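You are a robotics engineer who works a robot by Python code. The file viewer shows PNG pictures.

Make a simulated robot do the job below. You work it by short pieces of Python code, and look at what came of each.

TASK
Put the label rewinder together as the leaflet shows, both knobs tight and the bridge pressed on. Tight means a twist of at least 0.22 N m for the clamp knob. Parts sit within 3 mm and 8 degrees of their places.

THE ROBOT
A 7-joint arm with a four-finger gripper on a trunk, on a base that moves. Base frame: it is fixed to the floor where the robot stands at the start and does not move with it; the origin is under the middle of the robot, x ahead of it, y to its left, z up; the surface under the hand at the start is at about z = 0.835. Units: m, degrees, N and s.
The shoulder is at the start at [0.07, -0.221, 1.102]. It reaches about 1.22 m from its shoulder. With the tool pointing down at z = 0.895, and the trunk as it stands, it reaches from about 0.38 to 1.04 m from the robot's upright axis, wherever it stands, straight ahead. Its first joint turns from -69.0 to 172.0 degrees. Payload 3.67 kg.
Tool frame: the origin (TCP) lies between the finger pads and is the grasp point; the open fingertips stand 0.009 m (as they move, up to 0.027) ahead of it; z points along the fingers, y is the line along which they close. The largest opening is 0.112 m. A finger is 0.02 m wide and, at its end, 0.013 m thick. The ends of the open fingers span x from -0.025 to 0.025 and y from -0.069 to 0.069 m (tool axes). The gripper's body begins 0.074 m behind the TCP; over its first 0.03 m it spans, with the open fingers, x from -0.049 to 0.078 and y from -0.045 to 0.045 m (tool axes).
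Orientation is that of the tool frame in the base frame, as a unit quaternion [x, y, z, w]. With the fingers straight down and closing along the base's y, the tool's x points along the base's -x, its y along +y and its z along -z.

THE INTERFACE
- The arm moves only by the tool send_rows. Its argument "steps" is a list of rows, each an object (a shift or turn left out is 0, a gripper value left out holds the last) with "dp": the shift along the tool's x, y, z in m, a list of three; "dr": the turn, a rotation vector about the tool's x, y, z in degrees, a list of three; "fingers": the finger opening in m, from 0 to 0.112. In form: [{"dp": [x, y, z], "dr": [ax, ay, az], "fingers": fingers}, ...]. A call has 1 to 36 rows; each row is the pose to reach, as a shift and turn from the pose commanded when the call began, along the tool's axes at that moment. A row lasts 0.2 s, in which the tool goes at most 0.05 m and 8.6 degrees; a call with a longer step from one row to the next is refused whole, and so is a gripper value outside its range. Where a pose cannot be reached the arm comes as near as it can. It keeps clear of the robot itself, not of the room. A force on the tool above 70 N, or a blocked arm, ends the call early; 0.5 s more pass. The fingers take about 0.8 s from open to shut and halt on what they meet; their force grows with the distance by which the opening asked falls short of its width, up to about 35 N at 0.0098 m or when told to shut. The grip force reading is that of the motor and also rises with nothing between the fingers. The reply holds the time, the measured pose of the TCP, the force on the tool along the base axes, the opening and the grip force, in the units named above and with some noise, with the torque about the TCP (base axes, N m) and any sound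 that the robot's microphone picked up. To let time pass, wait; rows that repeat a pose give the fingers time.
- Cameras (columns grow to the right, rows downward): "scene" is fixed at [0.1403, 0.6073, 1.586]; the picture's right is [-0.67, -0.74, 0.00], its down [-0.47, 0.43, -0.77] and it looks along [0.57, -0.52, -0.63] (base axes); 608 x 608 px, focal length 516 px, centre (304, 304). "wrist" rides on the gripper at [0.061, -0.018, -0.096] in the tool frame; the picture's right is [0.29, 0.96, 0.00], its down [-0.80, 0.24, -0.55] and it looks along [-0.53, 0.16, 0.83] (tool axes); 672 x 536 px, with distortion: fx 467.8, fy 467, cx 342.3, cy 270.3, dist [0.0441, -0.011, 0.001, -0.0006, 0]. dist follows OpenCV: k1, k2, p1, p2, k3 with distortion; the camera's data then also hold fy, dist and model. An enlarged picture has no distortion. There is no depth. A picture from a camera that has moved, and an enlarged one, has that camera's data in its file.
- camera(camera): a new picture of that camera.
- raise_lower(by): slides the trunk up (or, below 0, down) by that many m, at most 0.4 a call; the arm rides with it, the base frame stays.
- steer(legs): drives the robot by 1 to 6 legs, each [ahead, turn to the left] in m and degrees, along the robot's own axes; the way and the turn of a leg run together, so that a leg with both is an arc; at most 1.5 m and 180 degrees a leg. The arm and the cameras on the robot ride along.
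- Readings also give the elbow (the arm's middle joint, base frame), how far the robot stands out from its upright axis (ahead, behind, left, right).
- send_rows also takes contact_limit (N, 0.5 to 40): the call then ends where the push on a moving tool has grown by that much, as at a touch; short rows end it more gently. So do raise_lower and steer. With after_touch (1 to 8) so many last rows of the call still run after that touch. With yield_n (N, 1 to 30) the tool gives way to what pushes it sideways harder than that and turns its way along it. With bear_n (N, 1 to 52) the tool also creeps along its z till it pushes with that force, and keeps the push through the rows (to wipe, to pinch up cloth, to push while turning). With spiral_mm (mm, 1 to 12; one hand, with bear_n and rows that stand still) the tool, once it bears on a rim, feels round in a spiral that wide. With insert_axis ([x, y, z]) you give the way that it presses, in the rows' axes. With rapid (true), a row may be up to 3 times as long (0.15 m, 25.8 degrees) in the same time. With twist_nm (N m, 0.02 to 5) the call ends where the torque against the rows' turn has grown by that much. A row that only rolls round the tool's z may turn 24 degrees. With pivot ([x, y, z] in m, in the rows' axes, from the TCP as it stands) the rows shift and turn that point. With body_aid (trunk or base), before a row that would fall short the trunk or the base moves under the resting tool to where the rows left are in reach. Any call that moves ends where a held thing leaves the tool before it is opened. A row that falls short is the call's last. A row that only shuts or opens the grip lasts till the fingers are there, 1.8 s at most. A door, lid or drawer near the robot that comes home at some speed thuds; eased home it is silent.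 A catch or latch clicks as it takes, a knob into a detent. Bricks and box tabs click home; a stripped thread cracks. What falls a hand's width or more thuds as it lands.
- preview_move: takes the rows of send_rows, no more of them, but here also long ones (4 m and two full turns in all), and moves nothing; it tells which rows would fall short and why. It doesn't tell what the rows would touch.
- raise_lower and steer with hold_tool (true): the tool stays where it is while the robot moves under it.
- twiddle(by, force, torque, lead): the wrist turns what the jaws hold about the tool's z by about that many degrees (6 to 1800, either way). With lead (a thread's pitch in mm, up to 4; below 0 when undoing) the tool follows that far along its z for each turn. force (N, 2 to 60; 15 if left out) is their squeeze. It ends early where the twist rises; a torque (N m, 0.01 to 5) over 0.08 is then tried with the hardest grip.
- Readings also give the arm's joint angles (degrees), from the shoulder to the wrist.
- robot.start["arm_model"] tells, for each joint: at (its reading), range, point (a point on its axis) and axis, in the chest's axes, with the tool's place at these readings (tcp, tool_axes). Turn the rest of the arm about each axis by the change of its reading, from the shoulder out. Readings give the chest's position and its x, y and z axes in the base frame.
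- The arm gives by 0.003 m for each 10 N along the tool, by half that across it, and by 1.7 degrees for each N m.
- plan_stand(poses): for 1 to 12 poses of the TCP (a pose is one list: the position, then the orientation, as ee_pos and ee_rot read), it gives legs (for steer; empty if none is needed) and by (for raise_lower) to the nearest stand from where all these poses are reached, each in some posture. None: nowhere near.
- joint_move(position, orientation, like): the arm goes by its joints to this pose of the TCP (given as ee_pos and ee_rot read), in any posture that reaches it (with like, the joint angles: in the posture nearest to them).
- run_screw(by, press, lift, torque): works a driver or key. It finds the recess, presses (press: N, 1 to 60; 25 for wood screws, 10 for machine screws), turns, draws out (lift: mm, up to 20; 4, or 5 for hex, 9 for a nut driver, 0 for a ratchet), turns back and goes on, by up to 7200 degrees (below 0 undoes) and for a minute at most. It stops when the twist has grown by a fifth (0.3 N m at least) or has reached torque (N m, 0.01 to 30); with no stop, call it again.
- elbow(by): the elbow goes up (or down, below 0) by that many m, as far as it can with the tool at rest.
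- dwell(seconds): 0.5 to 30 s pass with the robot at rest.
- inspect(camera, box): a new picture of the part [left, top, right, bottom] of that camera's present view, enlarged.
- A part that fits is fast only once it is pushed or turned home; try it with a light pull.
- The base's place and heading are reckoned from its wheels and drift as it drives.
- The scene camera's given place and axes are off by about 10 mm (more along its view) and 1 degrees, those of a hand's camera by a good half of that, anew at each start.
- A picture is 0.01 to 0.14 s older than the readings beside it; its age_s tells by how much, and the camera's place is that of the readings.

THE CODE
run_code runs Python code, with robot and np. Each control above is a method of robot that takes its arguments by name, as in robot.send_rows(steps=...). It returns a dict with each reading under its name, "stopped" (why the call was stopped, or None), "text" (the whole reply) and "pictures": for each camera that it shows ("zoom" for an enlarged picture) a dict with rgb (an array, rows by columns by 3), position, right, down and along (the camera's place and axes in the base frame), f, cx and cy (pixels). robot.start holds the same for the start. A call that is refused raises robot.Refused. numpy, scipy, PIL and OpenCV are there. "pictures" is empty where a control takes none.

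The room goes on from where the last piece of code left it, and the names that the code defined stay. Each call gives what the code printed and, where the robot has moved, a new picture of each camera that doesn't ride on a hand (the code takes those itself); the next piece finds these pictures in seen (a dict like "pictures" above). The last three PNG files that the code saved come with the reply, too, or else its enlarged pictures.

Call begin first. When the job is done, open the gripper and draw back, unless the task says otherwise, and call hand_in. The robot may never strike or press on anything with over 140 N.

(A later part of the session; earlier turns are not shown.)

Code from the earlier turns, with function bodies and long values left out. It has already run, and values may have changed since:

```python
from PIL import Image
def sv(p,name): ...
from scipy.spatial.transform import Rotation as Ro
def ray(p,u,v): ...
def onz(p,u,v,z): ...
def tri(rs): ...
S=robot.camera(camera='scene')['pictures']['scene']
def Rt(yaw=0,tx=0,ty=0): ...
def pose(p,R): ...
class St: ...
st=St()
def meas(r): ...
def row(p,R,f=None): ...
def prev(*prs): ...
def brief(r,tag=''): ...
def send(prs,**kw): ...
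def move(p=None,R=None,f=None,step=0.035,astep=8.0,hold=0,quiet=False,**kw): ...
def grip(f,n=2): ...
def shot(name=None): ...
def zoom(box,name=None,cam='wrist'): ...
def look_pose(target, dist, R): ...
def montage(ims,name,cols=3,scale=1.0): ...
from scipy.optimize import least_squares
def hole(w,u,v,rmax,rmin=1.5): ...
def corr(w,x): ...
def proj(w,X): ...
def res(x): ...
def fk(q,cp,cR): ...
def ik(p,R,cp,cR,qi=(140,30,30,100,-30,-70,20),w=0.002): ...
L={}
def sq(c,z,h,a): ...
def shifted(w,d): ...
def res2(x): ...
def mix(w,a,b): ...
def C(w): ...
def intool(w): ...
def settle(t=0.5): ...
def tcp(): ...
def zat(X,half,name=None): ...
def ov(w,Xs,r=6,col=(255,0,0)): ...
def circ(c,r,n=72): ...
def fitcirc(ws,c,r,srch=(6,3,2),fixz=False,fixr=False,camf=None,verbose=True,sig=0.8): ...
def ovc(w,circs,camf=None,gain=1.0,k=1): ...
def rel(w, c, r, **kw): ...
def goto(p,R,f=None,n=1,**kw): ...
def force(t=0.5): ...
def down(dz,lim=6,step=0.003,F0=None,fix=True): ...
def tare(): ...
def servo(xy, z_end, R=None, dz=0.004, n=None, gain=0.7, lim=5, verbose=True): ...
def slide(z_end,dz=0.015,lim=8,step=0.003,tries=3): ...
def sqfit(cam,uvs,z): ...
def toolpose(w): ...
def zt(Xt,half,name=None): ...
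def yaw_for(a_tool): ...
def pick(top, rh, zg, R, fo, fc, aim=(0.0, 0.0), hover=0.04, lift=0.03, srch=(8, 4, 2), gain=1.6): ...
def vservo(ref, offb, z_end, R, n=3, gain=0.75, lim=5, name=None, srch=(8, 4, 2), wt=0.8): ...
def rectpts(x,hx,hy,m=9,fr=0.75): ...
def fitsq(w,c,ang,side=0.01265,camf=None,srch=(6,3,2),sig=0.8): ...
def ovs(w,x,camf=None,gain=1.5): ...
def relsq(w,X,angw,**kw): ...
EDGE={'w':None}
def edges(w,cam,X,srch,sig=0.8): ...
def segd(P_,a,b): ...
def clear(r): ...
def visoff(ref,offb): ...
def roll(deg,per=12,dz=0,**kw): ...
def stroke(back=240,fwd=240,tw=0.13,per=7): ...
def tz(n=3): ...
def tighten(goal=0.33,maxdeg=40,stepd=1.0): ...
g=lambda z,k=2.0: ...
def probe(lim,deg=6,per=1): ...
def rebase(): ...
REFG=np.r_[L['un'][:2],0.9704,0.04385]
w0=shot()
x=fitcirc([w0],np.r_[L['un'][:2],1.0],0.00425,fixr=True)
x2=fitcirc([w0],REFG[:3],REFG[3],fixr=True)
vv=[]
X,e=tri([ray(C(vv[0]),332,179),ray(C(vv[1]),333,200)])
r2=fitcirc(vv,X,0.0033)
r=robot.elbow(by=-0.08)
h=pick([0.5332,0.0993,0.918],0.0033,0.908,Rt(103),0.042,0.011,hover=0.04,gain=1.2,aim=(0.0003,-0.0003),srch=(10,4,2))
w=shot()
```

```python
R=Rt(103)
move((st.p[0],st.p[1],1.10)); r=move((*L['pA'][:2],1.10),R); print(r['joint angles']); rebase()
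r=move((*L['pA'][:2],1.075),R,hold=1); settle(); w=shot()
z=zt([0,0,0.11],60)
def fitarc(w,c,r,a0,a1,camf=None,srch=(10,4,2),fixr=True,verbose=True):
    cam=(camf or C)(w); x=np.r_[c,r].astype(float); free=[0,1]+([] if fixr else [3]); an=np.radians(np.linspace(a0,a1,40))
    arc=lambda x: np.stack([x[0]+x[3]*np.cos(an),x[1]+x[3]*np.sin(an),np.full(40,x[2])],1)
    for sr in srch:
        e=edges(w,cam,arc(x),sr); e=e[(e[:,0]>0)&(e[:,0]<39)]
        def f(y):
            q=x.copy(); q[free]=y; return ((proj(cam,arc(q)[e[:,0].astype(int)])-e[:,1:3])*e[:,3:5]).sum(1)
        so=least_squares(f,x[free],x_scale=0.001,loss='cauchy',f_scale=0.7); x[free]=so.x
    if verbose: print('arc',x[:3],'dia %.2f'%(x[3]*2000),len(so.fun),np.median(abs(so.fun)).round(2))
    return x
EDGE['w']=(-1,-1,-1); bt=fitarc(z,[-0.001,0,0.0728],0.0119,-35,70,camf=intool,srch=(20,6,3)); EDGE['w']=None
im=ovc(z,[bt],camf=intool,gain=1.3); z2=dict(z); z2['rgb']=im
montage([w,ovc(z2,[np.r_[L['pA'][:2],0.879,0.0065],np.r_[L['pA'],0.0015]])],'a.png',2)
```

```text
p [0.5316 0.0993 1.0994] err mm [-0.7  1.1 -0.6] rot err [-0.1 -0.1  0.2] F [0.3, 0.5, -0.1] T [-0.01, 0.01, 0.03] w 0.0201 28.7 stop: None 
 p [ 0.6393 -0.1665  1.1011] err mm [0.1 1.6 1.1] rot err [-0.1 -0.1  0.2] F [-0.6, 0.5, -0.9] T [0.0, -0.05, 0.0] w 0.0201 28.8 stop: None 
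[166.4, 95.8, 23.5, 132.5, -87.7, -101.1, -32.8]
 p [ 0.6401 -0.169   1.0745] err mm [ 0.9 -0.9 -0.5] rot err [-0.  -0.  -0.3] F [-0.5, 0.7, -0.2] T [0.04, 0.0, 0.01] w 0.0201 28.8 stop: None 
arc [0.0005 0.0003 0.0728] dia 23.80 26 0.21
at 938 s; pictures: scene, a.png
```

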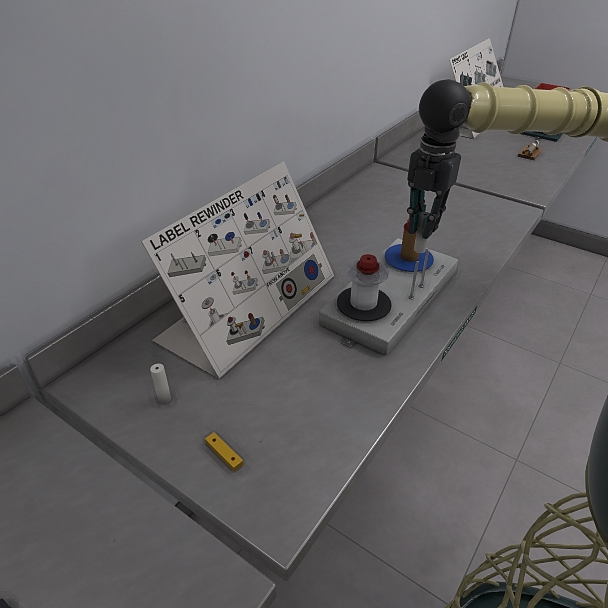

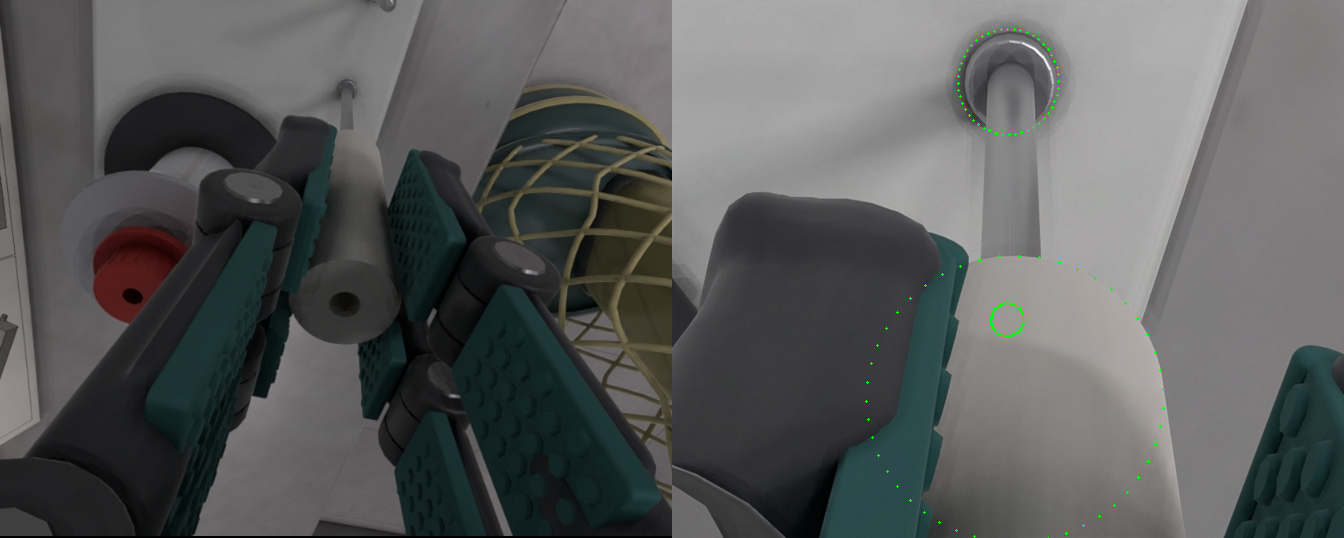

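```python
def pinoff(P_,offb,name=None):
    settle(); z=zat(np.r_[P_[:2],0.879],45); pm,Rm=toolpose(z)
    EDGE['w']=(1,1,1); x=fitcirc([z],np.r_[P_[:2],0.8785],0.006,fixz=True,fixr=True,srch=(16,6,3),verbose=False); EDGE['w']=None
    b=pm+Rm.apply(offb); ev=x[:2]-b[:2]; er=P_[:2]-b[:2]
    print('  z %.4f'%pm[2],'vis',np.round(ev*1000,2),'read',np.round(er*1000,2),np.round(Rm.apply([0,0,1])[:2]*57.3,2))
    if name: Image.fromarray(ovc(z,[x],gain=1.3)).save(name)
    return ev,er,pm,Rm
def pservo(P_,offb,z_end,R,n=4,gain=0.7,wt=0.7,name='a.png'):
    for i in range(n+1):
        ev,er,pm,Rm=pinoff(P_,offb,name)
        if np.linalg.norm(ev-er)>0.0035: print('disagree'); return True
        if i==n: return False
        r=move(st.p+np.r_[gain*(wt*ev+(1-wt)*er),(z_end-pm[2])/(n-i)],Ro.from_rotvec(0.4*(R*Rm.inv()).as_rotvec())*st.R,step=0.003,contact_limit=4,quiet=True)
        if r['stopped']: return True
offb=np.array([0.0004,0.0002,0.0728]); ok=False
if not pservo(L['pA'],offb,L['pA'][2]+offb[2]+0.003,R):
    tare()
    for dz in (0.006,0.006,0.01,0.012):
        stop,F=down(dz,lim=4,step=0.0015)
        if stop: break
    else: ok=True
print(ok); zoom([380,200,480,300],'b.png',cam='scene')
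```

```text
z 1.0738 vis [-0.24  2.37] read [-0.44  1.72] [-0.01  0.02]
  z 1.0681 vis [ 1.1  -0.44] read [ 0.19 -0.72] [0.06 0.01]
  z 1.0625 vis [-0.07 -0.16] read [-0.41 -0.81] [-0.02  0.14]
  z 1.0563 vis [ 0.34 -0.32] read [-0.4  -1.04] [0.02 0.1 ]
  z 1.0510 vis [ 0.69 -0.21] read [ 0.06 -0.91] [-0.04  0.11]
tare [ 0.7 -0.3 -0.2] [ 0.   -0.03  0.  ]
down z 1.0433 [0.6406, -0.1675] F [-1.7 -1.3 -0.3] T [-0.1   0.15  0.  ] w 0.0201  []
down z 1.0377 [0.6388, -0.1676] F [-0.3 -0.2 -0.9] T [ 0.   -0.04  0.01] w 0.0201  []
down z 1.0292 [0.6385, -0.1681] F [ 0.4 -0.3 -0.3] T [-0.06 -0.03  0.  ] w 0.0201  []
down z 1.0160 [0.6392, -0.1687] F [-0.5  0.1 -0.5] T [ 0.    0.03 -0.01] w 0.0201  []
True
at 954 s; pictures: scene, a.png, b.png
```

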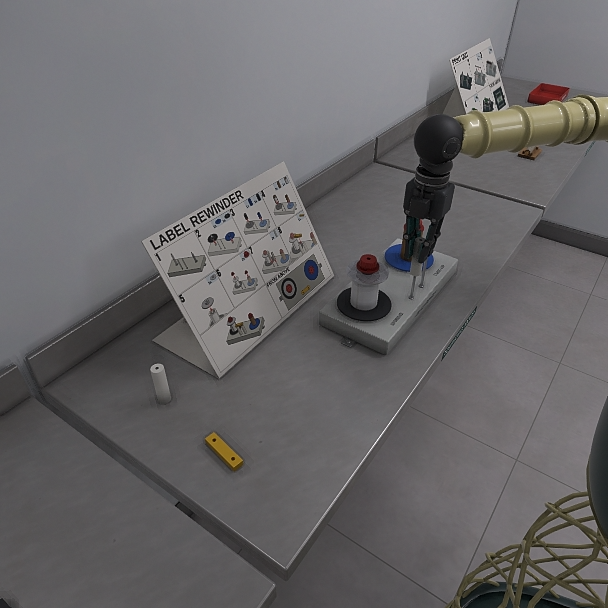

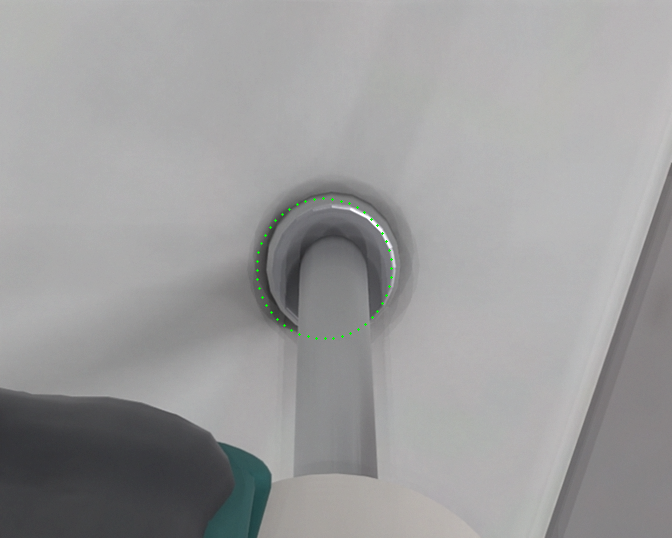

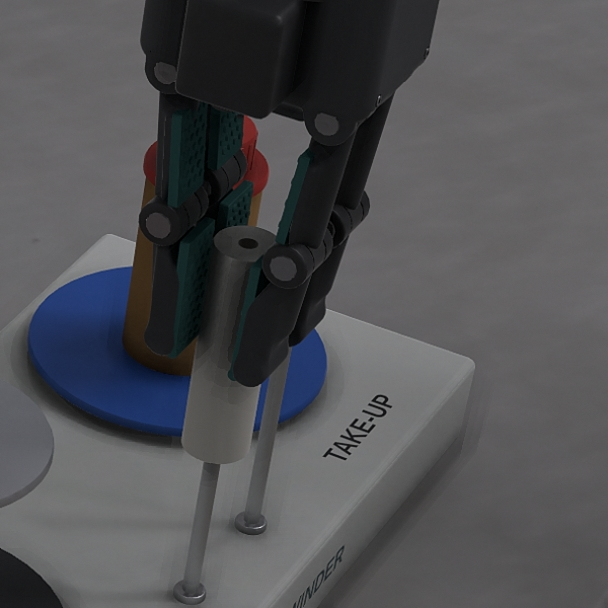

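```python
if not slide(0.957,tries=2,lim=6):
    stop,F=down(0.012,lim=5,step=0.0015); print(tcp()[0])
    grip(0.036,3); move(st.p+[0,0,0.035],step=0.01,contact_limit=6); move(st.p+[0,0,0.02],hold=1); rebase(); w0=shot()
    x=fitcirc([w0],np.r_[L['pA'][:2],0.962],0.0117,fixr=True,srch=(6,3,2))
    Image.fromarray(ovc(w0,[x],gain=1.3)).save('a.png')
zoom([370,220,470,320],'b.png',cam='scene')
```

```text
down z 1.0004 [0.6397, -0.1669] F [-2.8 -2.  -0.1] T [-0.02  0.06  0.  ] w 0.0201  []
down z 0.9866 [0.6388, -0.167] F [ 0.4 -1.1 -1.5] T [-0.07  0.04 -0.03] w 0.0201  []
down z 0.9724 [0.6391, -0.1679] F [ 0.6 -0.3 -0.1] T [ 0.01  0.03 -0.03] w 0.0201  []
down z 0.9569 [0.6385, -0.1682] F [-0.2 -2.3 -0.2] T [ 0.05  0.07 -0.03] w 0.0201  []
 p [ 0.6382 -0.1684  0.9513] err mm [0. 0. 0.] rot err [0. 0. 0.] F [1.1, -1.8, 3.0] T [-0.02, -0.02, 0.03] w 0.0201 29.1 stop: stopped in row 6: the force on the tool changed by as much as was asked; the commanded pose now lies on the row's line, as far along as the tool got 
down z 0.9514 [0.6383, -0.1684] F [-1.2 -2.6  2.3] T [-0.01  0.03  0.01] w 0.0201 STOP []
[ 0.6378 -0.168   0.9508]
grip p [ 0.6379 -0.1683  0.9509] err mm [-0.8  0.4 -0.4] rot err [ 0.2  0.1 -0.4] F [0.0, -0.2, 0.2] T [0.0, -0.01, 0.01] w 0.0359 0.0 stop: None 
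 p [ 0.6378 -0.1676  0.9865] err mm [-0.9  1.1  0.2] rot err [ 0.2 -0.1 -0.4] F [0.3, 0.0, -0.8] T [-0.01, -0.01, 0.01] w 0.0359 0.1 stop: None 
 p [ 0.6375 -0.1669  1.0072] err mm [-1.2  1.8  0.9] rot err [ 0.2  0.1 -0.4] F [-0.6, -0.3, -0.1] T [-0.03, 0.01, 0.02] w 0.0359 0.1 stop: None 
circ [ 0.6375 -0.1664  0.9578] dia 23.40 n 72 med 0.15
at 969 s; pictures: scene, a.png, b.png
```

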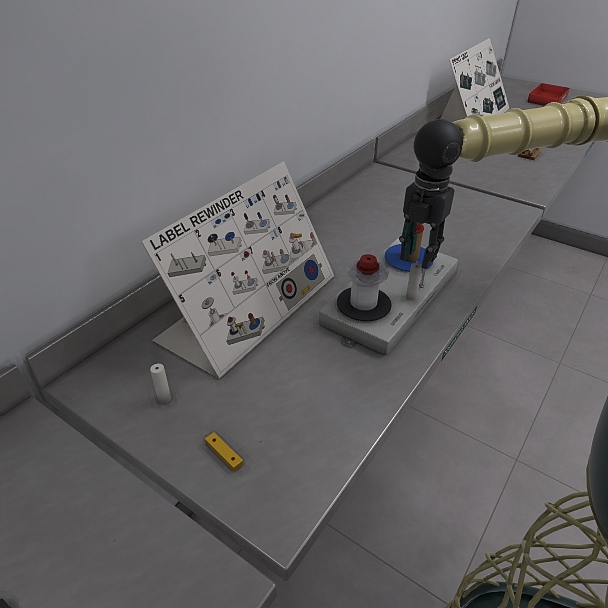

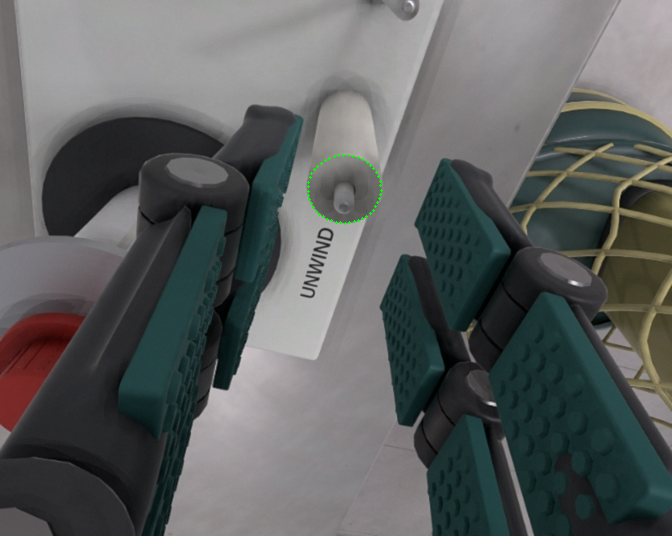

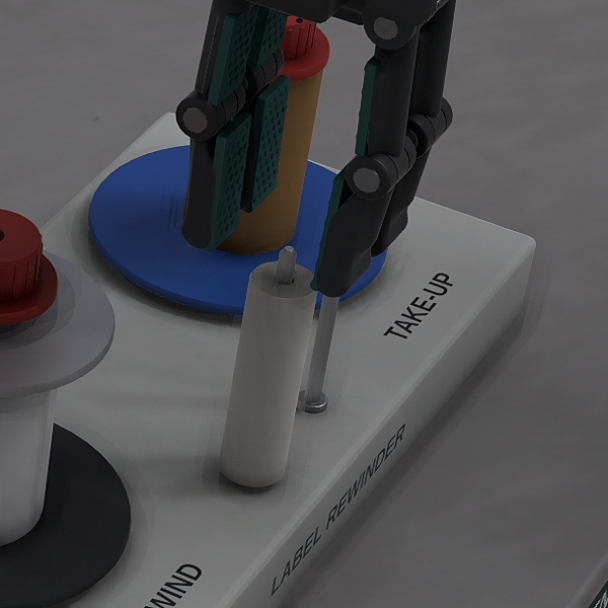

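```python
move(st.p+[0,0,0.075]); r=move((0.66,0.2,1.08),Rt(13),f=0.042); rebase()
r=move((0.77,0.38,1.0),Rt(13),hold=1); print(clear(r),r['joint angles']); rebase()
h=pick([0.7808,0.3815,0.918],0.0033,0.908,Rt(13),0.042,0.011,hover=0.04,gain=1.2,aim=(-0.0003,-0.0003),srch=(10,4,2)); print(clear(st.r))
```

```text
p [ 0.6378 -0.1676  1.0819] err mm [ 0.7 -0.7 -0. ] rot err [ 0.  -0.2 -0. ] F [-0.6, -0.4, 0.6] T [-0.01, -0.04, -0.03] w 0.0359 0.0 stop: None 
 p [0.6607 0.1998 1.0773] err mm [ 0.7 -0.2 -2.7] rot err [ 0.1  0.1 -0. ] F [0.5, -0.2, -0.2] T [-0.01, -0.02, 0.04] w 0.0415 0.0 stop: None 
 p [0.7694 0.3789 1.001 ] err mm [-0.6 -1.1  1. ] rot err [-0.4 -0.3 -0. ] F [0.0, 1.2, -0.1] T [-0.01, 0.01, -0.01] w 0.0415 0.0 stop: None 
(np.float64(0.17813447011444117), np.float64(0.10350536165434482)) [111.2, 17.5, 48.6, 81.2, -61.6, -61.9, 65.5]
circ [ 0.0015 -0.0008  0.0366] dia 6.53 n 72 med 0.06
circ [-0.001  -0.0014 -0.0078] dia 6.71 n 72 med 0.1
circ [ 0.0004 -0.0004 -0.0078] dia 6.63 n 72 med 0.13
grip p [0.7802 0.3828 0.9109] err mm [ 0.3  2.9 -0.5] rot err [0.1 0.2 0.2] F [0.2, 0.2, 0.5] T [0.03, -0.01, -0.01] w 0.0204 28.6 stop: None 
 p [0.7808 0.3794 0.9433] err mm [ 0.9 -0.5  1.9] rot err [-0.   0.2  0.2] F [-0.3, 1.5, -0.3] T [0.0, 0.0, -0.02] w 0.0204 28.3 stop: None 
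circ [-0.0005  0.0002 -0.0078] dia 6.73 n 72 med 0.04
(np.float64(0.13707068444356138), np.float64(0.09416774622463928))
at 988 s; pictures: scene, a.png
```

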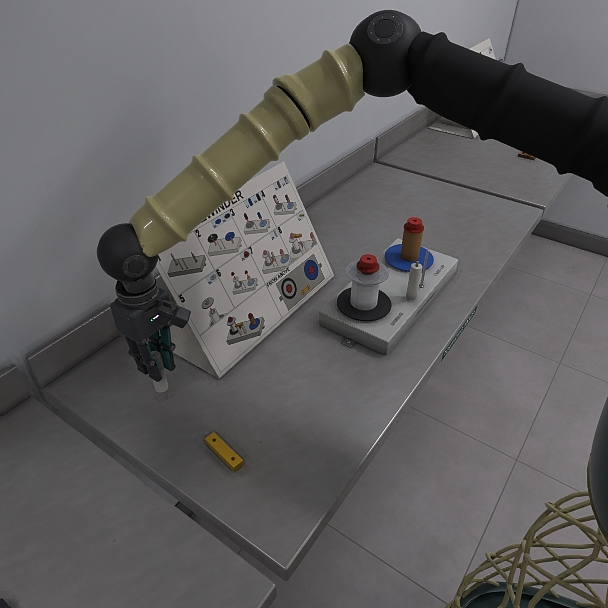

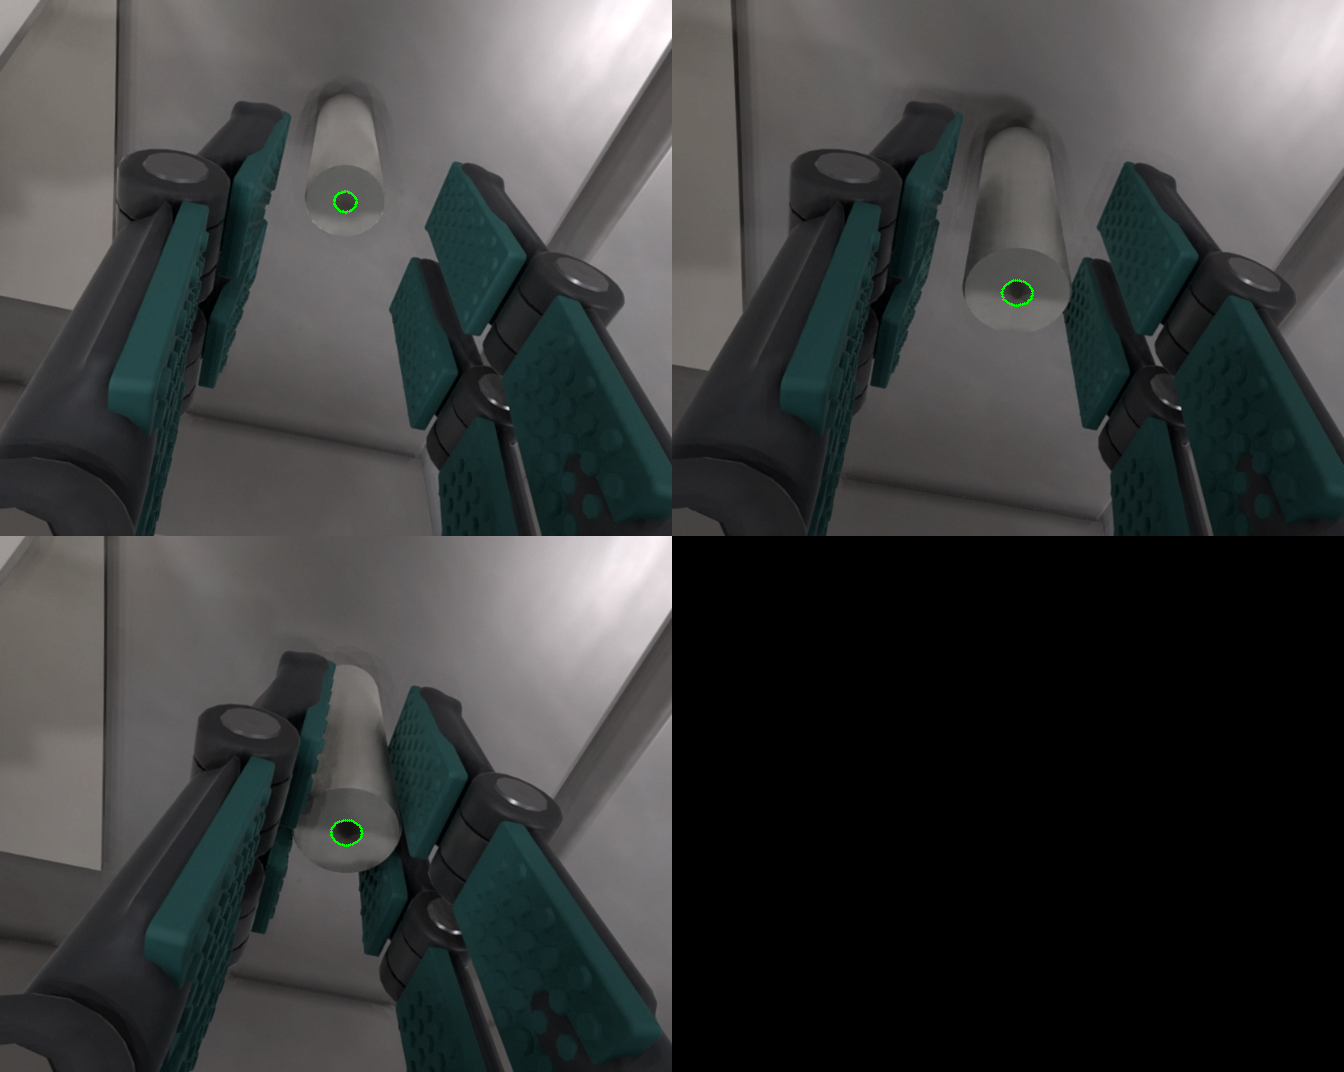

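```python
move((st.p[0]-0.01,st.p[1],1.02)); move((0.66,0.33,1.11)); R=Rt(103); r=move((0.65,0.0,1.11),R); rebase()
r=move((*L['pB'][:2],1.11),R); print(r['joint angles']); rebase()
r=move((*L['pB'][:2],1.078),R,hold=1); settle()
z=zt([0,0,0.11],60); EDGE['w']=(-1,-1,-1); bt=fitarc(z,[0,0,0.0752],0.0119,-35,70,camf=intool,srch=(20,6,3)); EDGE['w']=None
Image.fromarray(ovc(z,[bt],camf=intool,gain=1.3)).save('c.png')
offb=np.array([bt[0],bt[1],0.0752]); ok=False
if np.hypot(*bt[:2])<0.003 and not pservo(L['pB'],offb,L['pB'][2]+offb[2]+0.003,R,wt=0.5):
    tare()
    for dz in (0.006,0.006,0.01,0.012):
        stop,F=down(dz,lim=4,step=0.0015)
        if stop: break
    else: ok=True
print(ok); zoom([380,200,480,300],'b.png',cam='scene')
```

```text
p [0.7698 0.3801 1.0199] err mm [-0.1  0.2 -0.1] rot err [-0.   0.2  0.1] F [-0.9, 0.0, -1.1] T [-0.02, -0.03, 0.01] w 0.0204 28.5 stop: None 
 p [0.6602 0.3305 1.108 ] err mm [ 0.2  0.5 -2. ] rot err [-0.   0.2  0.1] F [-0.5, -0.3, 0.0] T [0.02, 0.01, 0.0] w 0.0204 29.3 stop: None 
 p [ 0.6514 -0.001   1.1083] err mm [ 1.4 -1.  -1.7] rot err [0.1 0.1 0.1] F [-0.4, -0.2, 0.2] T [0.03, -0.02, -0.03] w 0.0204 28.5 stop: None 
 p [ 0.6519 -0.218   1.1109] err mm [0.9 1.1 0.9] rot err [0.1 0.2 0.1] F [0.2, 0.1, -1.2] T [-0.01, 0.01, -0.04] w 0.0204 28.2 stop: None 
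[145.7, 100.3, 47.1, 130.2, -88.5, -104.9, -39.8]
 p [ 0.6525 -0.2184  1.0797] err mm [1.5 0.7 1.7] rot err [-0.1 -0.2  0.1] F [0.0, -0.8, -0.5] T [0.02, 0.0, 0.0] w 0.0204 28.7 stop: None 
arc [-0.0001 -0.0001  0.0752] dia 23.80 25 0.21
  z 1.0795 vis [-1.28  0.34] read [-1.51 -0.33] [ 0.1  -0.21]
  z 1.0714 vis [0.8  1.81] read [1.06 1.5 ] [ 0.17 -0.23]
  z 1.0648 vis [ 0.23 -1.48] read [ 0.25 -2.38] [ 0.12 -0.19]
  z 1.0570 vis [-0.43  1.35] read [-1.14  1.38] [ 0.11 -0.16]
  z 1.0529 vis [ 1.23 -0.  ] read [ 0.96 -0.38] [-0.16  0.23]
tare [-0.5  0.8 -0.2] [ 0.01 -0.03  0.02]
down z 1.0479 [0.6514, -0.2186] F [ 1.  -1.6  0.2] T [-0.04  0.02 -0.01] w 0.0204  []
down z 1.0429 [0.6507, -0.22] F [ 0.4 -0.8  0.2] T [-0.02  0.05 -0.05] w 0.0204  []
down z 1.0316 [0.6514, -0.2196] F [-1.8  0.  -0.1] T [ 0.06  0.1  -0.01] w 0.0204  []
down z 1.0193 [0.6508, -0.218] F [ 0.5 -2.1 -1.4] T [-0.04 -0.01 -0.01] w 0.0204  []
True
at 1016 s; pictures: scene, c.png, a.png, b.png
```

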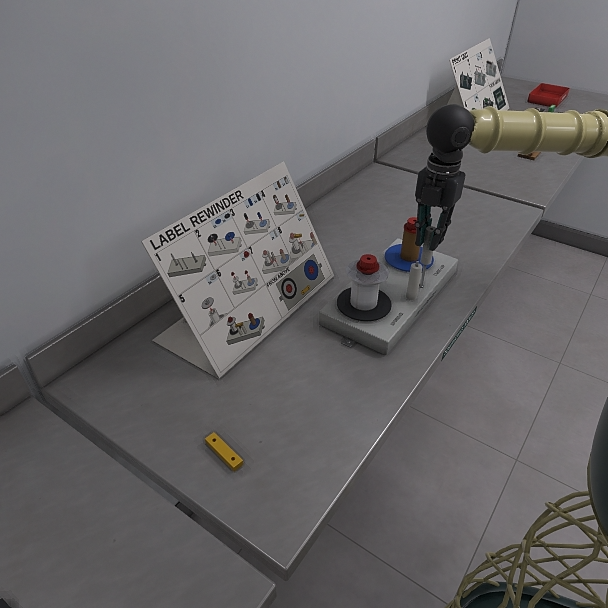

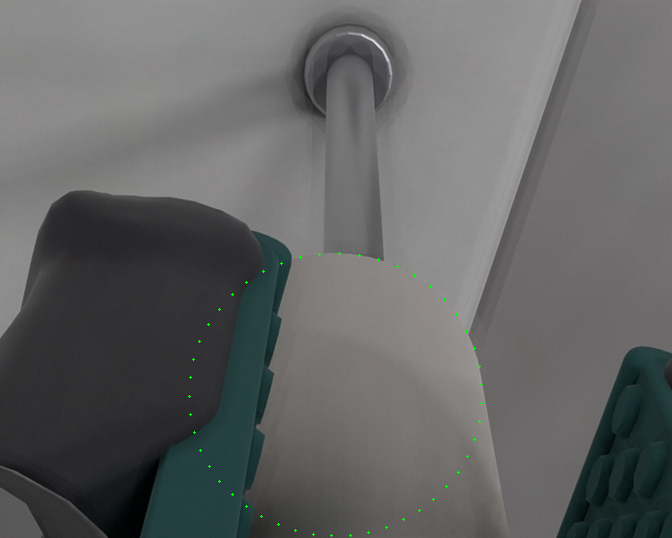

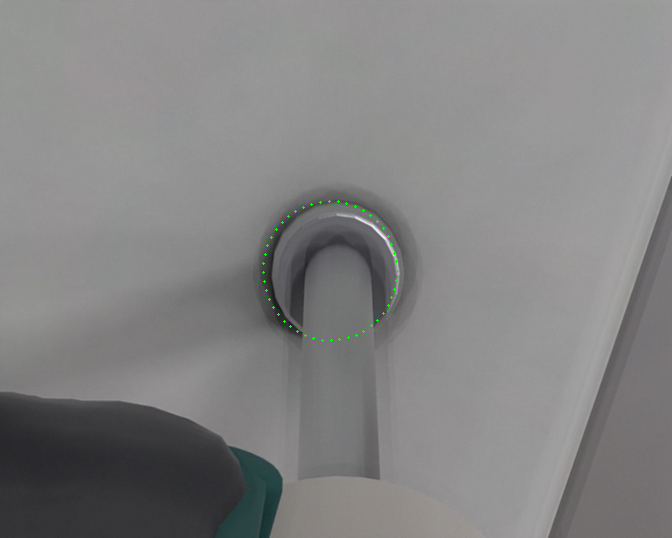

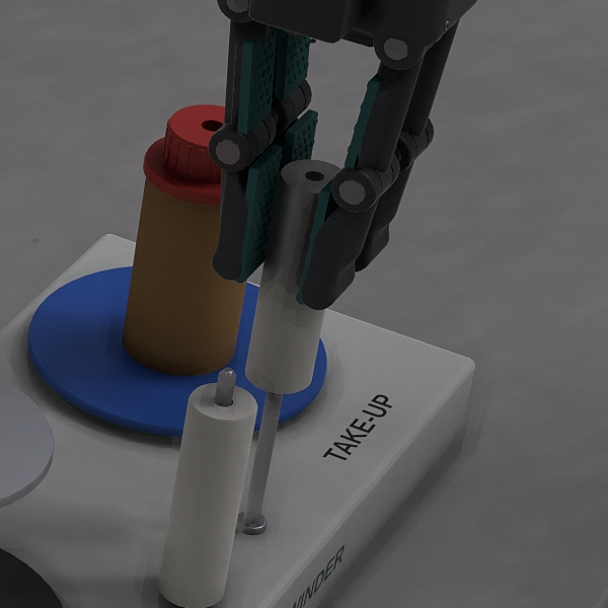

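```python
if not slide(0.959,tries=2,lim=6):
    stop,F=down(0.012,lim=5,step=0.0015); print(tcp()[0])
    grip(0.036,3); move(st.p+[0,0,0.035],step=0.01,contact_limit=6); move(st.p+[0,0,0.02],hold=1); rebase(); w0=shot()
    x=fitcirc([w0],np.r_[L['pB'][:2],0.962],0.0117,fixr=True,srch=(6,3,2))
    zoom([370,220,470,320],'b.png',cam='scene')
    move(st.p+[0,0,0.075]); move((0.62,0.1,1.08),Rt(40),f=0.06); rebase()
    vv=[]
    for p,yaw in (((0.585,0.366,0.97),3),((0.607,0.367,0.94),50),((0.607,0.367,0.92),3)):
        r=move(p,Rt(yaw),hold=1); settle(); vv.append(shot())
    bA=fitcirc(vv,[0.5808,0.3658,0.848],0.003,srch=(6,3,2)); bB=fitcirc(vv,[0.6327,0.3683,0.848],0.003,srch=(6,3,2))
    d=bB[:3]-bA[:3]; print(np.linalg.norm(d),np.degrees(np.arctan2(d[1],d[0])))
    z=zat((bA[:3]+bB[:3])/2,110)
    montage([ovc(w0,[x],gain=1.3),ovc(vv[0],[bA,bB]),ovc(vv[1],[bA,bB]),z],'a.png',2)
```

```text
down z 1.0044 [0.6511, -0.2196] F [ 1.4 -1.4  0.1] T [-0.02  0.01 -0.02] w 0.0204  []
down z 0.9910 [0.6508, -0.2197] F [-1.2  1.6  0.7] T [ 0.01  0.11 -0.03] w 0.0204  []
down z 0.9756 [0.6508, -0.2193] F [-0.7 -0.6  1.2] T [0.01 0.03 0.01] w 0.0204  []
down z 0.9611 [0.6508, -0.2187] F [-0.8  2.1  0.4] T [-0.01  0.06 -0.02] w 0.0204  []
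down z 0.9595 [0.6513, -0.2192] F [-2.  -0.8 -0.3] T [ 0.    0.   -0.02] w 0.0204  []
 p [ 0.651  -0.219   0.9534] err mm [0. 0. 0.] rot err [0. 0. 0.] F [0.2, -0.2, 2.3] T [-0.04, 0.01, -0.01] w 0.0204 27.5 stop: stopped in row 6: the force on the tool changed by as much as was asked; the commanded pose now lies on the row's line, as far along as the tool got 
down z 0.9534 [0.651, -0.2187] F [-0.8 -1.5  1. ] T [-0.05  0.02 -0.04] w 0.0204 STOP []
[ 0.6514 -0.2186  0.9537]
grip p [ 0.6514 -0.2178  0.9521] err mm [ 1.6  1.1 -1.3] rot err [-0.1  0.1  0.2] F [0.3, -0.3, -0.2] T [0.0, 0.0, 0.01] w 0.0359 0.0 stop: None 
 p [ 0.651  -0.2184  0.9889] err mm [1.2 0.5 0.5] rot err [-0.2 -0.   0.2] F [-1.0, -0.8, -0.5] T [0.0, 0.03, -0.01] w 0.0359 0.1 stop: None 
 p [ 0.65   -0.2177  1.008 ] err mm [ 0.2  1.2 -0.4] rot err [-0.2 -0.   0.2] F [0.3, 0.7, 1.1] T [-0.06, 0.0, 0.01] w 0.0359 0.0 stop: None 
circ [ 0.6501 -0.2168  0.9573] dia 23.40 n 69 med 0.19
 p [ 0.6505 -0.2184  1.0836] err mm [ 0.6 -0.8  1.3] rot err [-0.1 -0.1  0. ] F [-0.3, 0.4, -0.3] T [0.0, -0.03, 0.0] w 0.0359 0.0 stop: None 
 p [0.6222 0.0998 1.0797] err mm [ 2.2 -0.2 -0.3] rot err [-0.2 -0.5 -0.2] F [0.6, -0.1, -0.2] T [-0.02, 0.02, -0.04] w 0.0602 0.0 stop: None 
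 p [0.5827 0.3639 0.9716] err mm [-2.3 -2.1  1.6] rot err [ 0.   0.  -0.3] F [0.0, -0.4, -0.7] T [0.02, -0.02, 0.02] w 0.0602 0.1 stop: None 
 p [0.6052 0.3663 0.9387] err mm [-1.8 -0.7 -1.3] rot err [-0.   0.4 -0.1] F [-0.2, 0.2, -0.4] T [0.03, 0.05, 0.0] w 0.0602 0.0 stop: None 
 p [0.6066 0.3661 0.9201] err mm [-0.4 -0.9  0.1] rot err [ 0.2  0.3 -0.1] F [0.7, 0.9, -0.5] T [0.01, -0.01, -0.02] w 0.0602 0.0 stop: None 
circ [0.5813 0.3658 0.8477] dia 7.10 n 216 med 0.39
circ [0.633  0.3681 0.8482] dia 7.14 n 216 med 0.39
0.051802829641575614 2.6004829454594702
at 1047 s; pictures: scene, b.png, a.png
```

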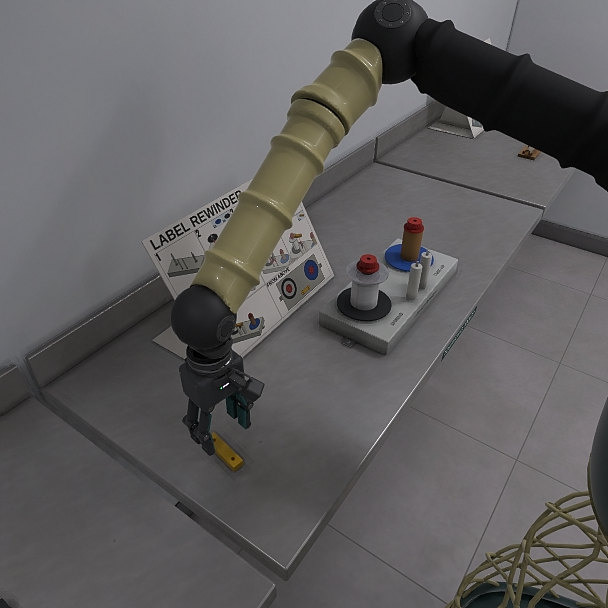

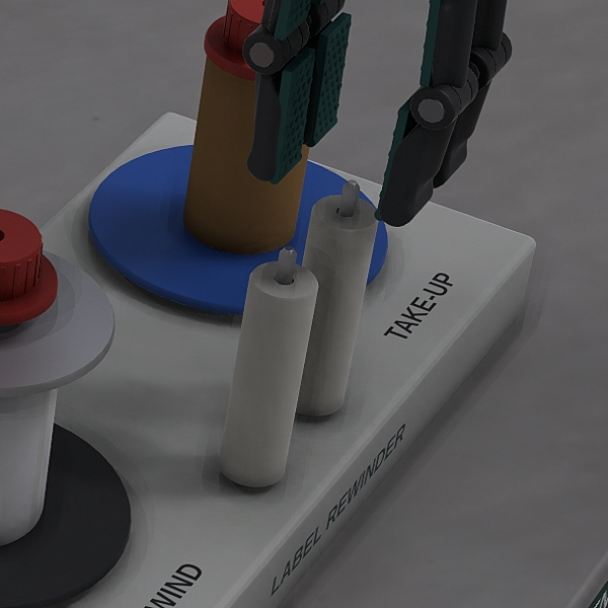

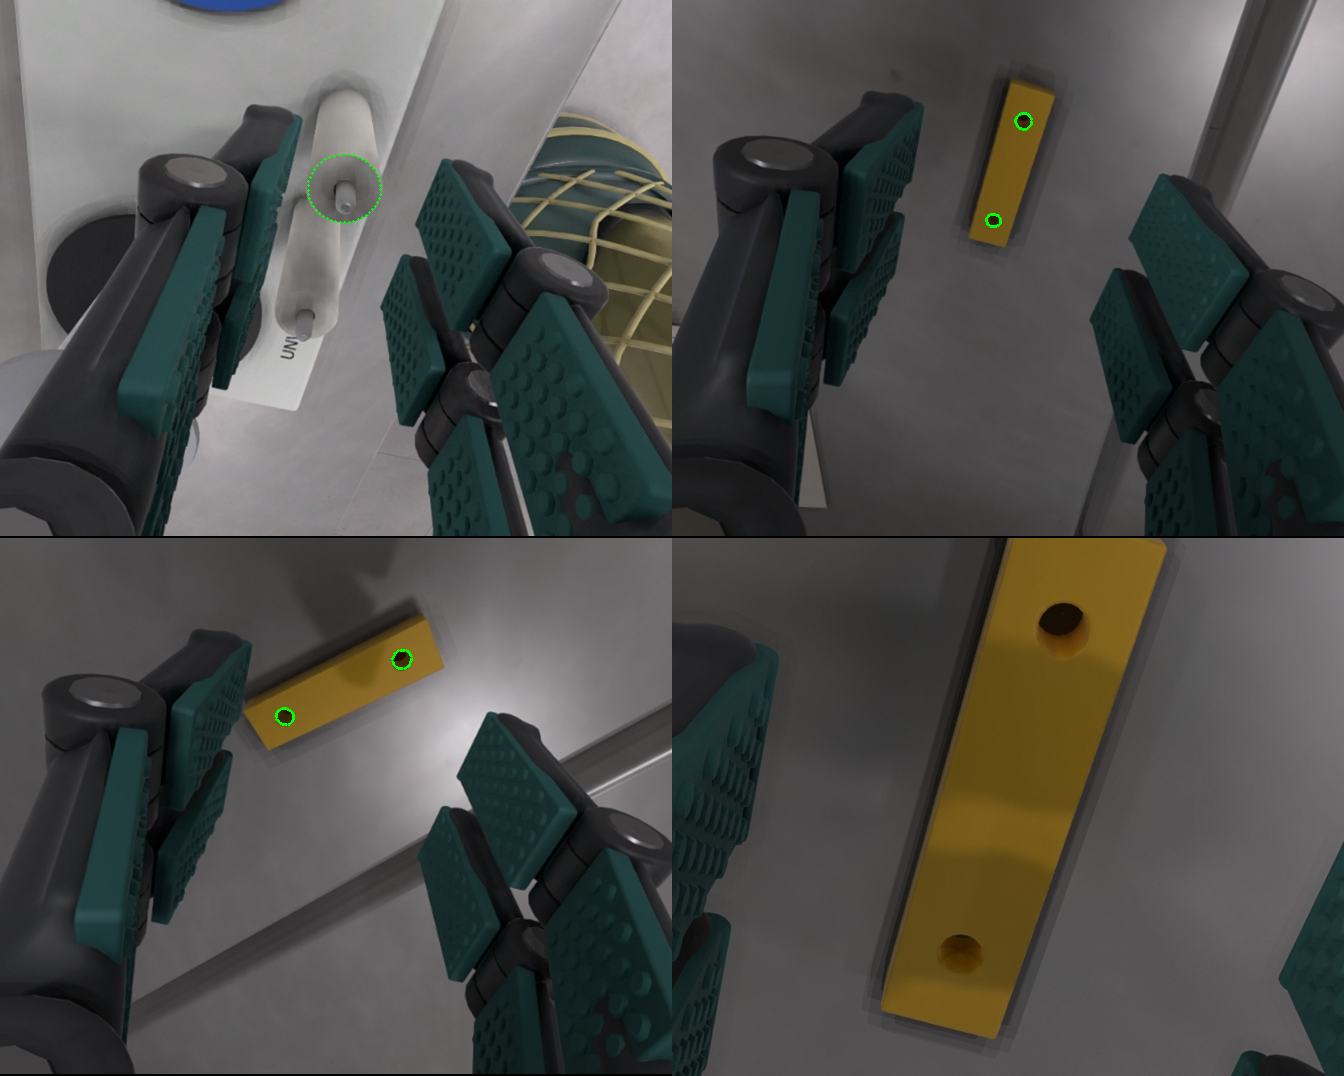

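```python
mid=(bA[:3]+bB[:3])/2; Rb_=Rt(2.6)
move((*mid[:2],0.89),Rb_,f=0.04,hold=1); settle(); w=shot()
def bridge_tool(w,a,b):
    ha=fitcirc([w],a,0.00355,camf=intool,fixz=True,srch=(8,4,2)); hb_=fitcirc([w],b,0.00355,camf=intool,fixz=True,srch=(8,4,2)); d=ha[:3]-hb_[:3]
    print('mid',(ha[:3]+hb_[:3])/2,'len %.4f ang %.2f'%(np.linalg.norm(d),np.degrees(np.arctan2(d[1],d[0])))); return ha,hb_
pm,Rm=toolpose(w); ha,hb_=bridge_tool(w,Rm.inv().apply(bA[:3]-pm),Rm.inv().apply(bB[:3]-pm)); im0=ovc(w,[ha,hb_],camf=intool,gain=1.5)
m=(ha[:3]+hb_[:3])/2
if np.hypot(*m[:2])<0.005:
    r=move(st.p+st.R.apply([m[0],m[1],0])+[0,0,0.8655-pm[2]],step=0.004,contact_limit=3,hold=1); settle(); w=shot(); pm,Rm=toolpose(w); zt_=pm[2]-0.848; print(pm)
    ha,hb_=bridge_tool(w,[0.026,0,zt_],[-0.026,0,zt_]); im1=ovc(w,[ha,hb_],camf=intool,gain=1.5)
    for f in (0.03,0.02,0.008): send([(st.p,st.R,f)])
    grip(0.008); move(st.p+[0,0,0.03],step=0.008,hold=1); settle(); w=shot()
    ha,hb_=bridge_tool(w,[0.026,0,zt_],[-0.026,0,zt_]); montage([im0,im1,ovc(w,[ha,hb_],camf=intool,gain=1.5)],'a.png',2)
```

```text
p [0.6037 0.3645 0.8922] err mm [-3.4 -2.4  2.2] rot err [ 0.2  0.3 -0.1] F [-0.5, -0.2, -0.7] T [0.02, -0.02, 0.03] w 0.0399 0.0 stop: None 
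circ [0.0239 0.0018 0.044 ] dia 7.03 n 72 med 0.16
circ [-0.0278  0.0019  0.0432] dia 7.14 n 72 med 0.08
mid [-0.0019  0.0019  0.0436] len 0.0517 ang -0.02
 p [0.6071 0.3679 0.8641] err mm [-1.9 -1.   0.2] rot err [ 0.1  0.3 -0.1] F [-0.3, 0.3, -0.7] T [-0.01, 0.01, 0.0] w 0.0399 0.0 stop: None 
[0.6063 0.3677 0.8644]
circ [ 0.0258 -0.0011  0.0164] dia 7.05 n 72 med 0.1
circ [-0.0263 -0.0009  0.0164] dia 7.07 n 72 med 0.08
mid [-0.0002 -0.001   0.0164] len 0.0521 ang -0.14
grip p [0.6072 0.3683 0.8638] err mm [-1.8 -0.6 -0.1] rot err [-0.   0.2 -0.2] F [-0.1, 0.2, 1.0] T [-0.02, 0.01, -0.01] w 0.02 34.8 stop: None 
 p [0.6068 0.3668 0.8941] err mm [-2.2 -2.1  0.2] rot err [-0.   0.2 -0.2] F [0.8, 0.0, -0.6] T [-0.03, 0.03, 0.01] w 0.02 34.9 stop: None 
circ [ 0.0257 -0.0002  0.0164] dia 7.24 n 72 med 0.15
circ [-0.0267  0.      0.0164] dia 7.10 n 72 med 0.15
mid [-0.0005 -0.0001  0.0164] len 0.0523 ang -0.23
at 1055 s; pictures: scene, a.png
```

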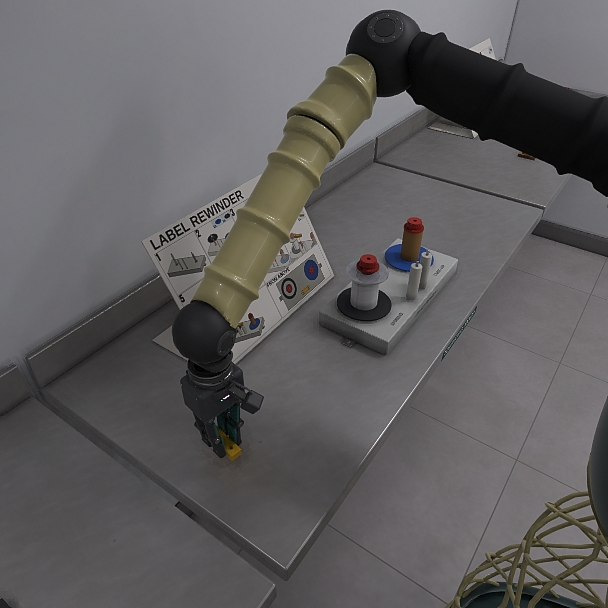

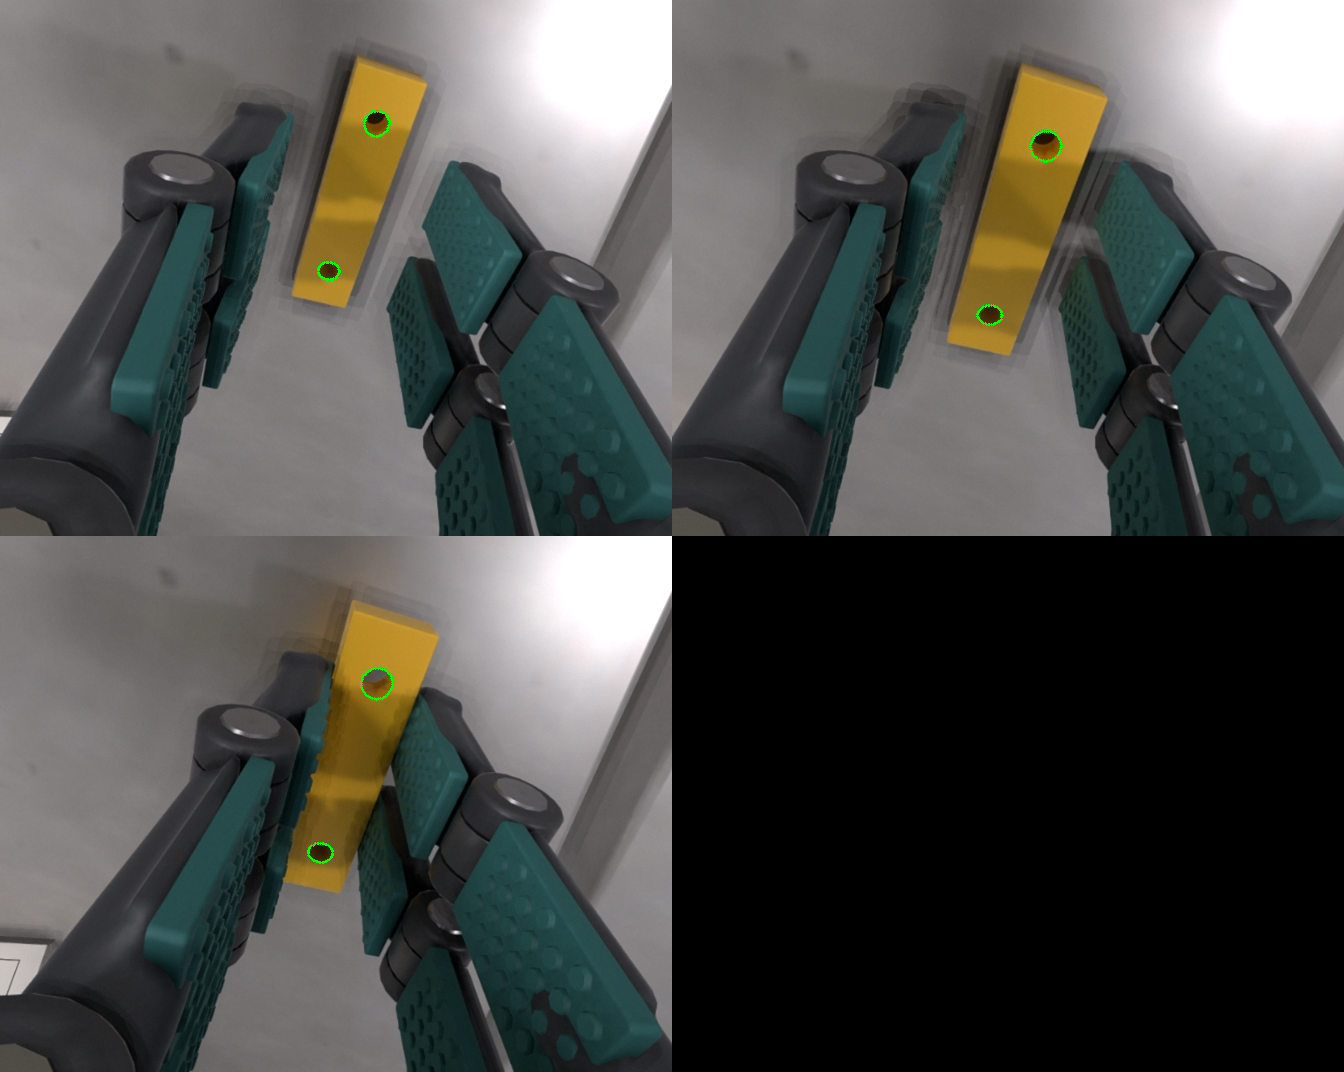

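```python
pm_=(L['pA']+L['pB'])/2; R=Rt(102.8); offb=np.array([-0.0005,-0.0001,0.029])
move((st.p[0],st.p[1],1.07)); move((0.63,0.0,1.075),R); rebase()
tgt=np.r_[pm_[:2],1.07]-R.apply([*offb[:2],0]); move(tgt,R); rebase(); move(np.r_[tgt[:2],1.035],R)
ok=False
if not servo(tgt[:2],pm_[2]+offb[2]+0.003,R=R,gain=0.55,dz=0.005):
    shot('a.png'); tare()
    for dz in (0.006,0.005,0.005,0.005):
        stop,F=down(dz,lim=4,step=0.001)
        if stop: break
print(tcp()[0]); shot('c.png'); zoom([385,220,465,300],'b.png',cam='scene')
```

```text
p [0.6061 0.3681 1.0715] err mm [-2.9 -0.8  1.5] rot err [-0.   0.2 -0.2] F [-0.1, 0.7, -0.5] T [-0.01, -0.01, 0.02] w 0.02 35.0 stop: None 
 p [ 0.6284 -0.001   1.0748] err mm [-1.6 -1.  -0.2] rot err [ 0.2  0.3 -0.1] F [-0.2, 0.5, -0.3] T [0.03, -0.03, -0.01] w 0.02 34.9 stop: None 
 p [ 0.6431 -0.1942  1.0714] err mm [-2.  -0.1  1.4] rot err [-0.1 -0.1  0.3] F [-0.5, -0.8, -0.4] T [0.0, -0.02, 0.03] w 0.02 34.6 stop: None 
 p [ 0.6472 -0.1931  1.0382] err mm [2.1 1.  3.2] rot err [-0.1 -0.1  0.1] F [-1.1, -0.6, -0.2] T [0.0, -0.06, -0.01] w 0.02 35.2 stop: None 
  z 1.0325 err [ 0.62 -0.14] ee err [0.3 0. ] [-0.06 -0.05 -0.25]
  z 1.0256 err [1.58 1.35] ee err [2.6 1. ] [-0.04 -0.04 -0.17]
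  z 1.0207 err [-0.58  0.11] ee err [0.4 0.5] [-0.07 -0.05 -0.2 ]
  z 1.0170 err [-0.13 -0.07] ee err [0.5 0.3] [ 0.12 -0.1   0.25]
  z 1.0117 err [0.67 0.6 ] ee err [1.  0.3] [ 0.11 -0.08  0.28]
  z 1.0057 err [ 0.07 -0.56] ee err [ 0.5 -0.1] [ 0.03 -0.02 -0.27]
tare [-0.6 -0.4 -0.5] [ 0.01 -0.01  0.  ]
down z 0.9984 [0.6445, -0.1943] F [ 0.9  0.6 -0.1] T [ 0.    0.02 -0.06] w 0.02  []
down z 0.9940 [0.6448, -0.1931] F [-0.5  0.9 -0.8] T [-0.04  0.05  0.04] w 0.02  []
 p [ 0.6462 -0.1929  0.9929] err mm [0. 0. 0.] rot err [0. 0. 0.] F [-1.6, -4.7, 3.1] T [-0.14, 0.02, 0.02] w 0.02 34.4 stop: stopped in row 5: the force on the tool changed by as much as was asked; the commanded pose now lies on the row's line, as far along as the tool got 
down z 0.9929 [0.6462, -0.1929] F [-0.7 -4.2  3.4] T [-0.13  0.05  0.01] w 0.02 STOP ['heard: snap']
[ 0.6451 -0.1935  0.9925]
at 1081 s; pictures: scene, a.png, c.png, b.png
```

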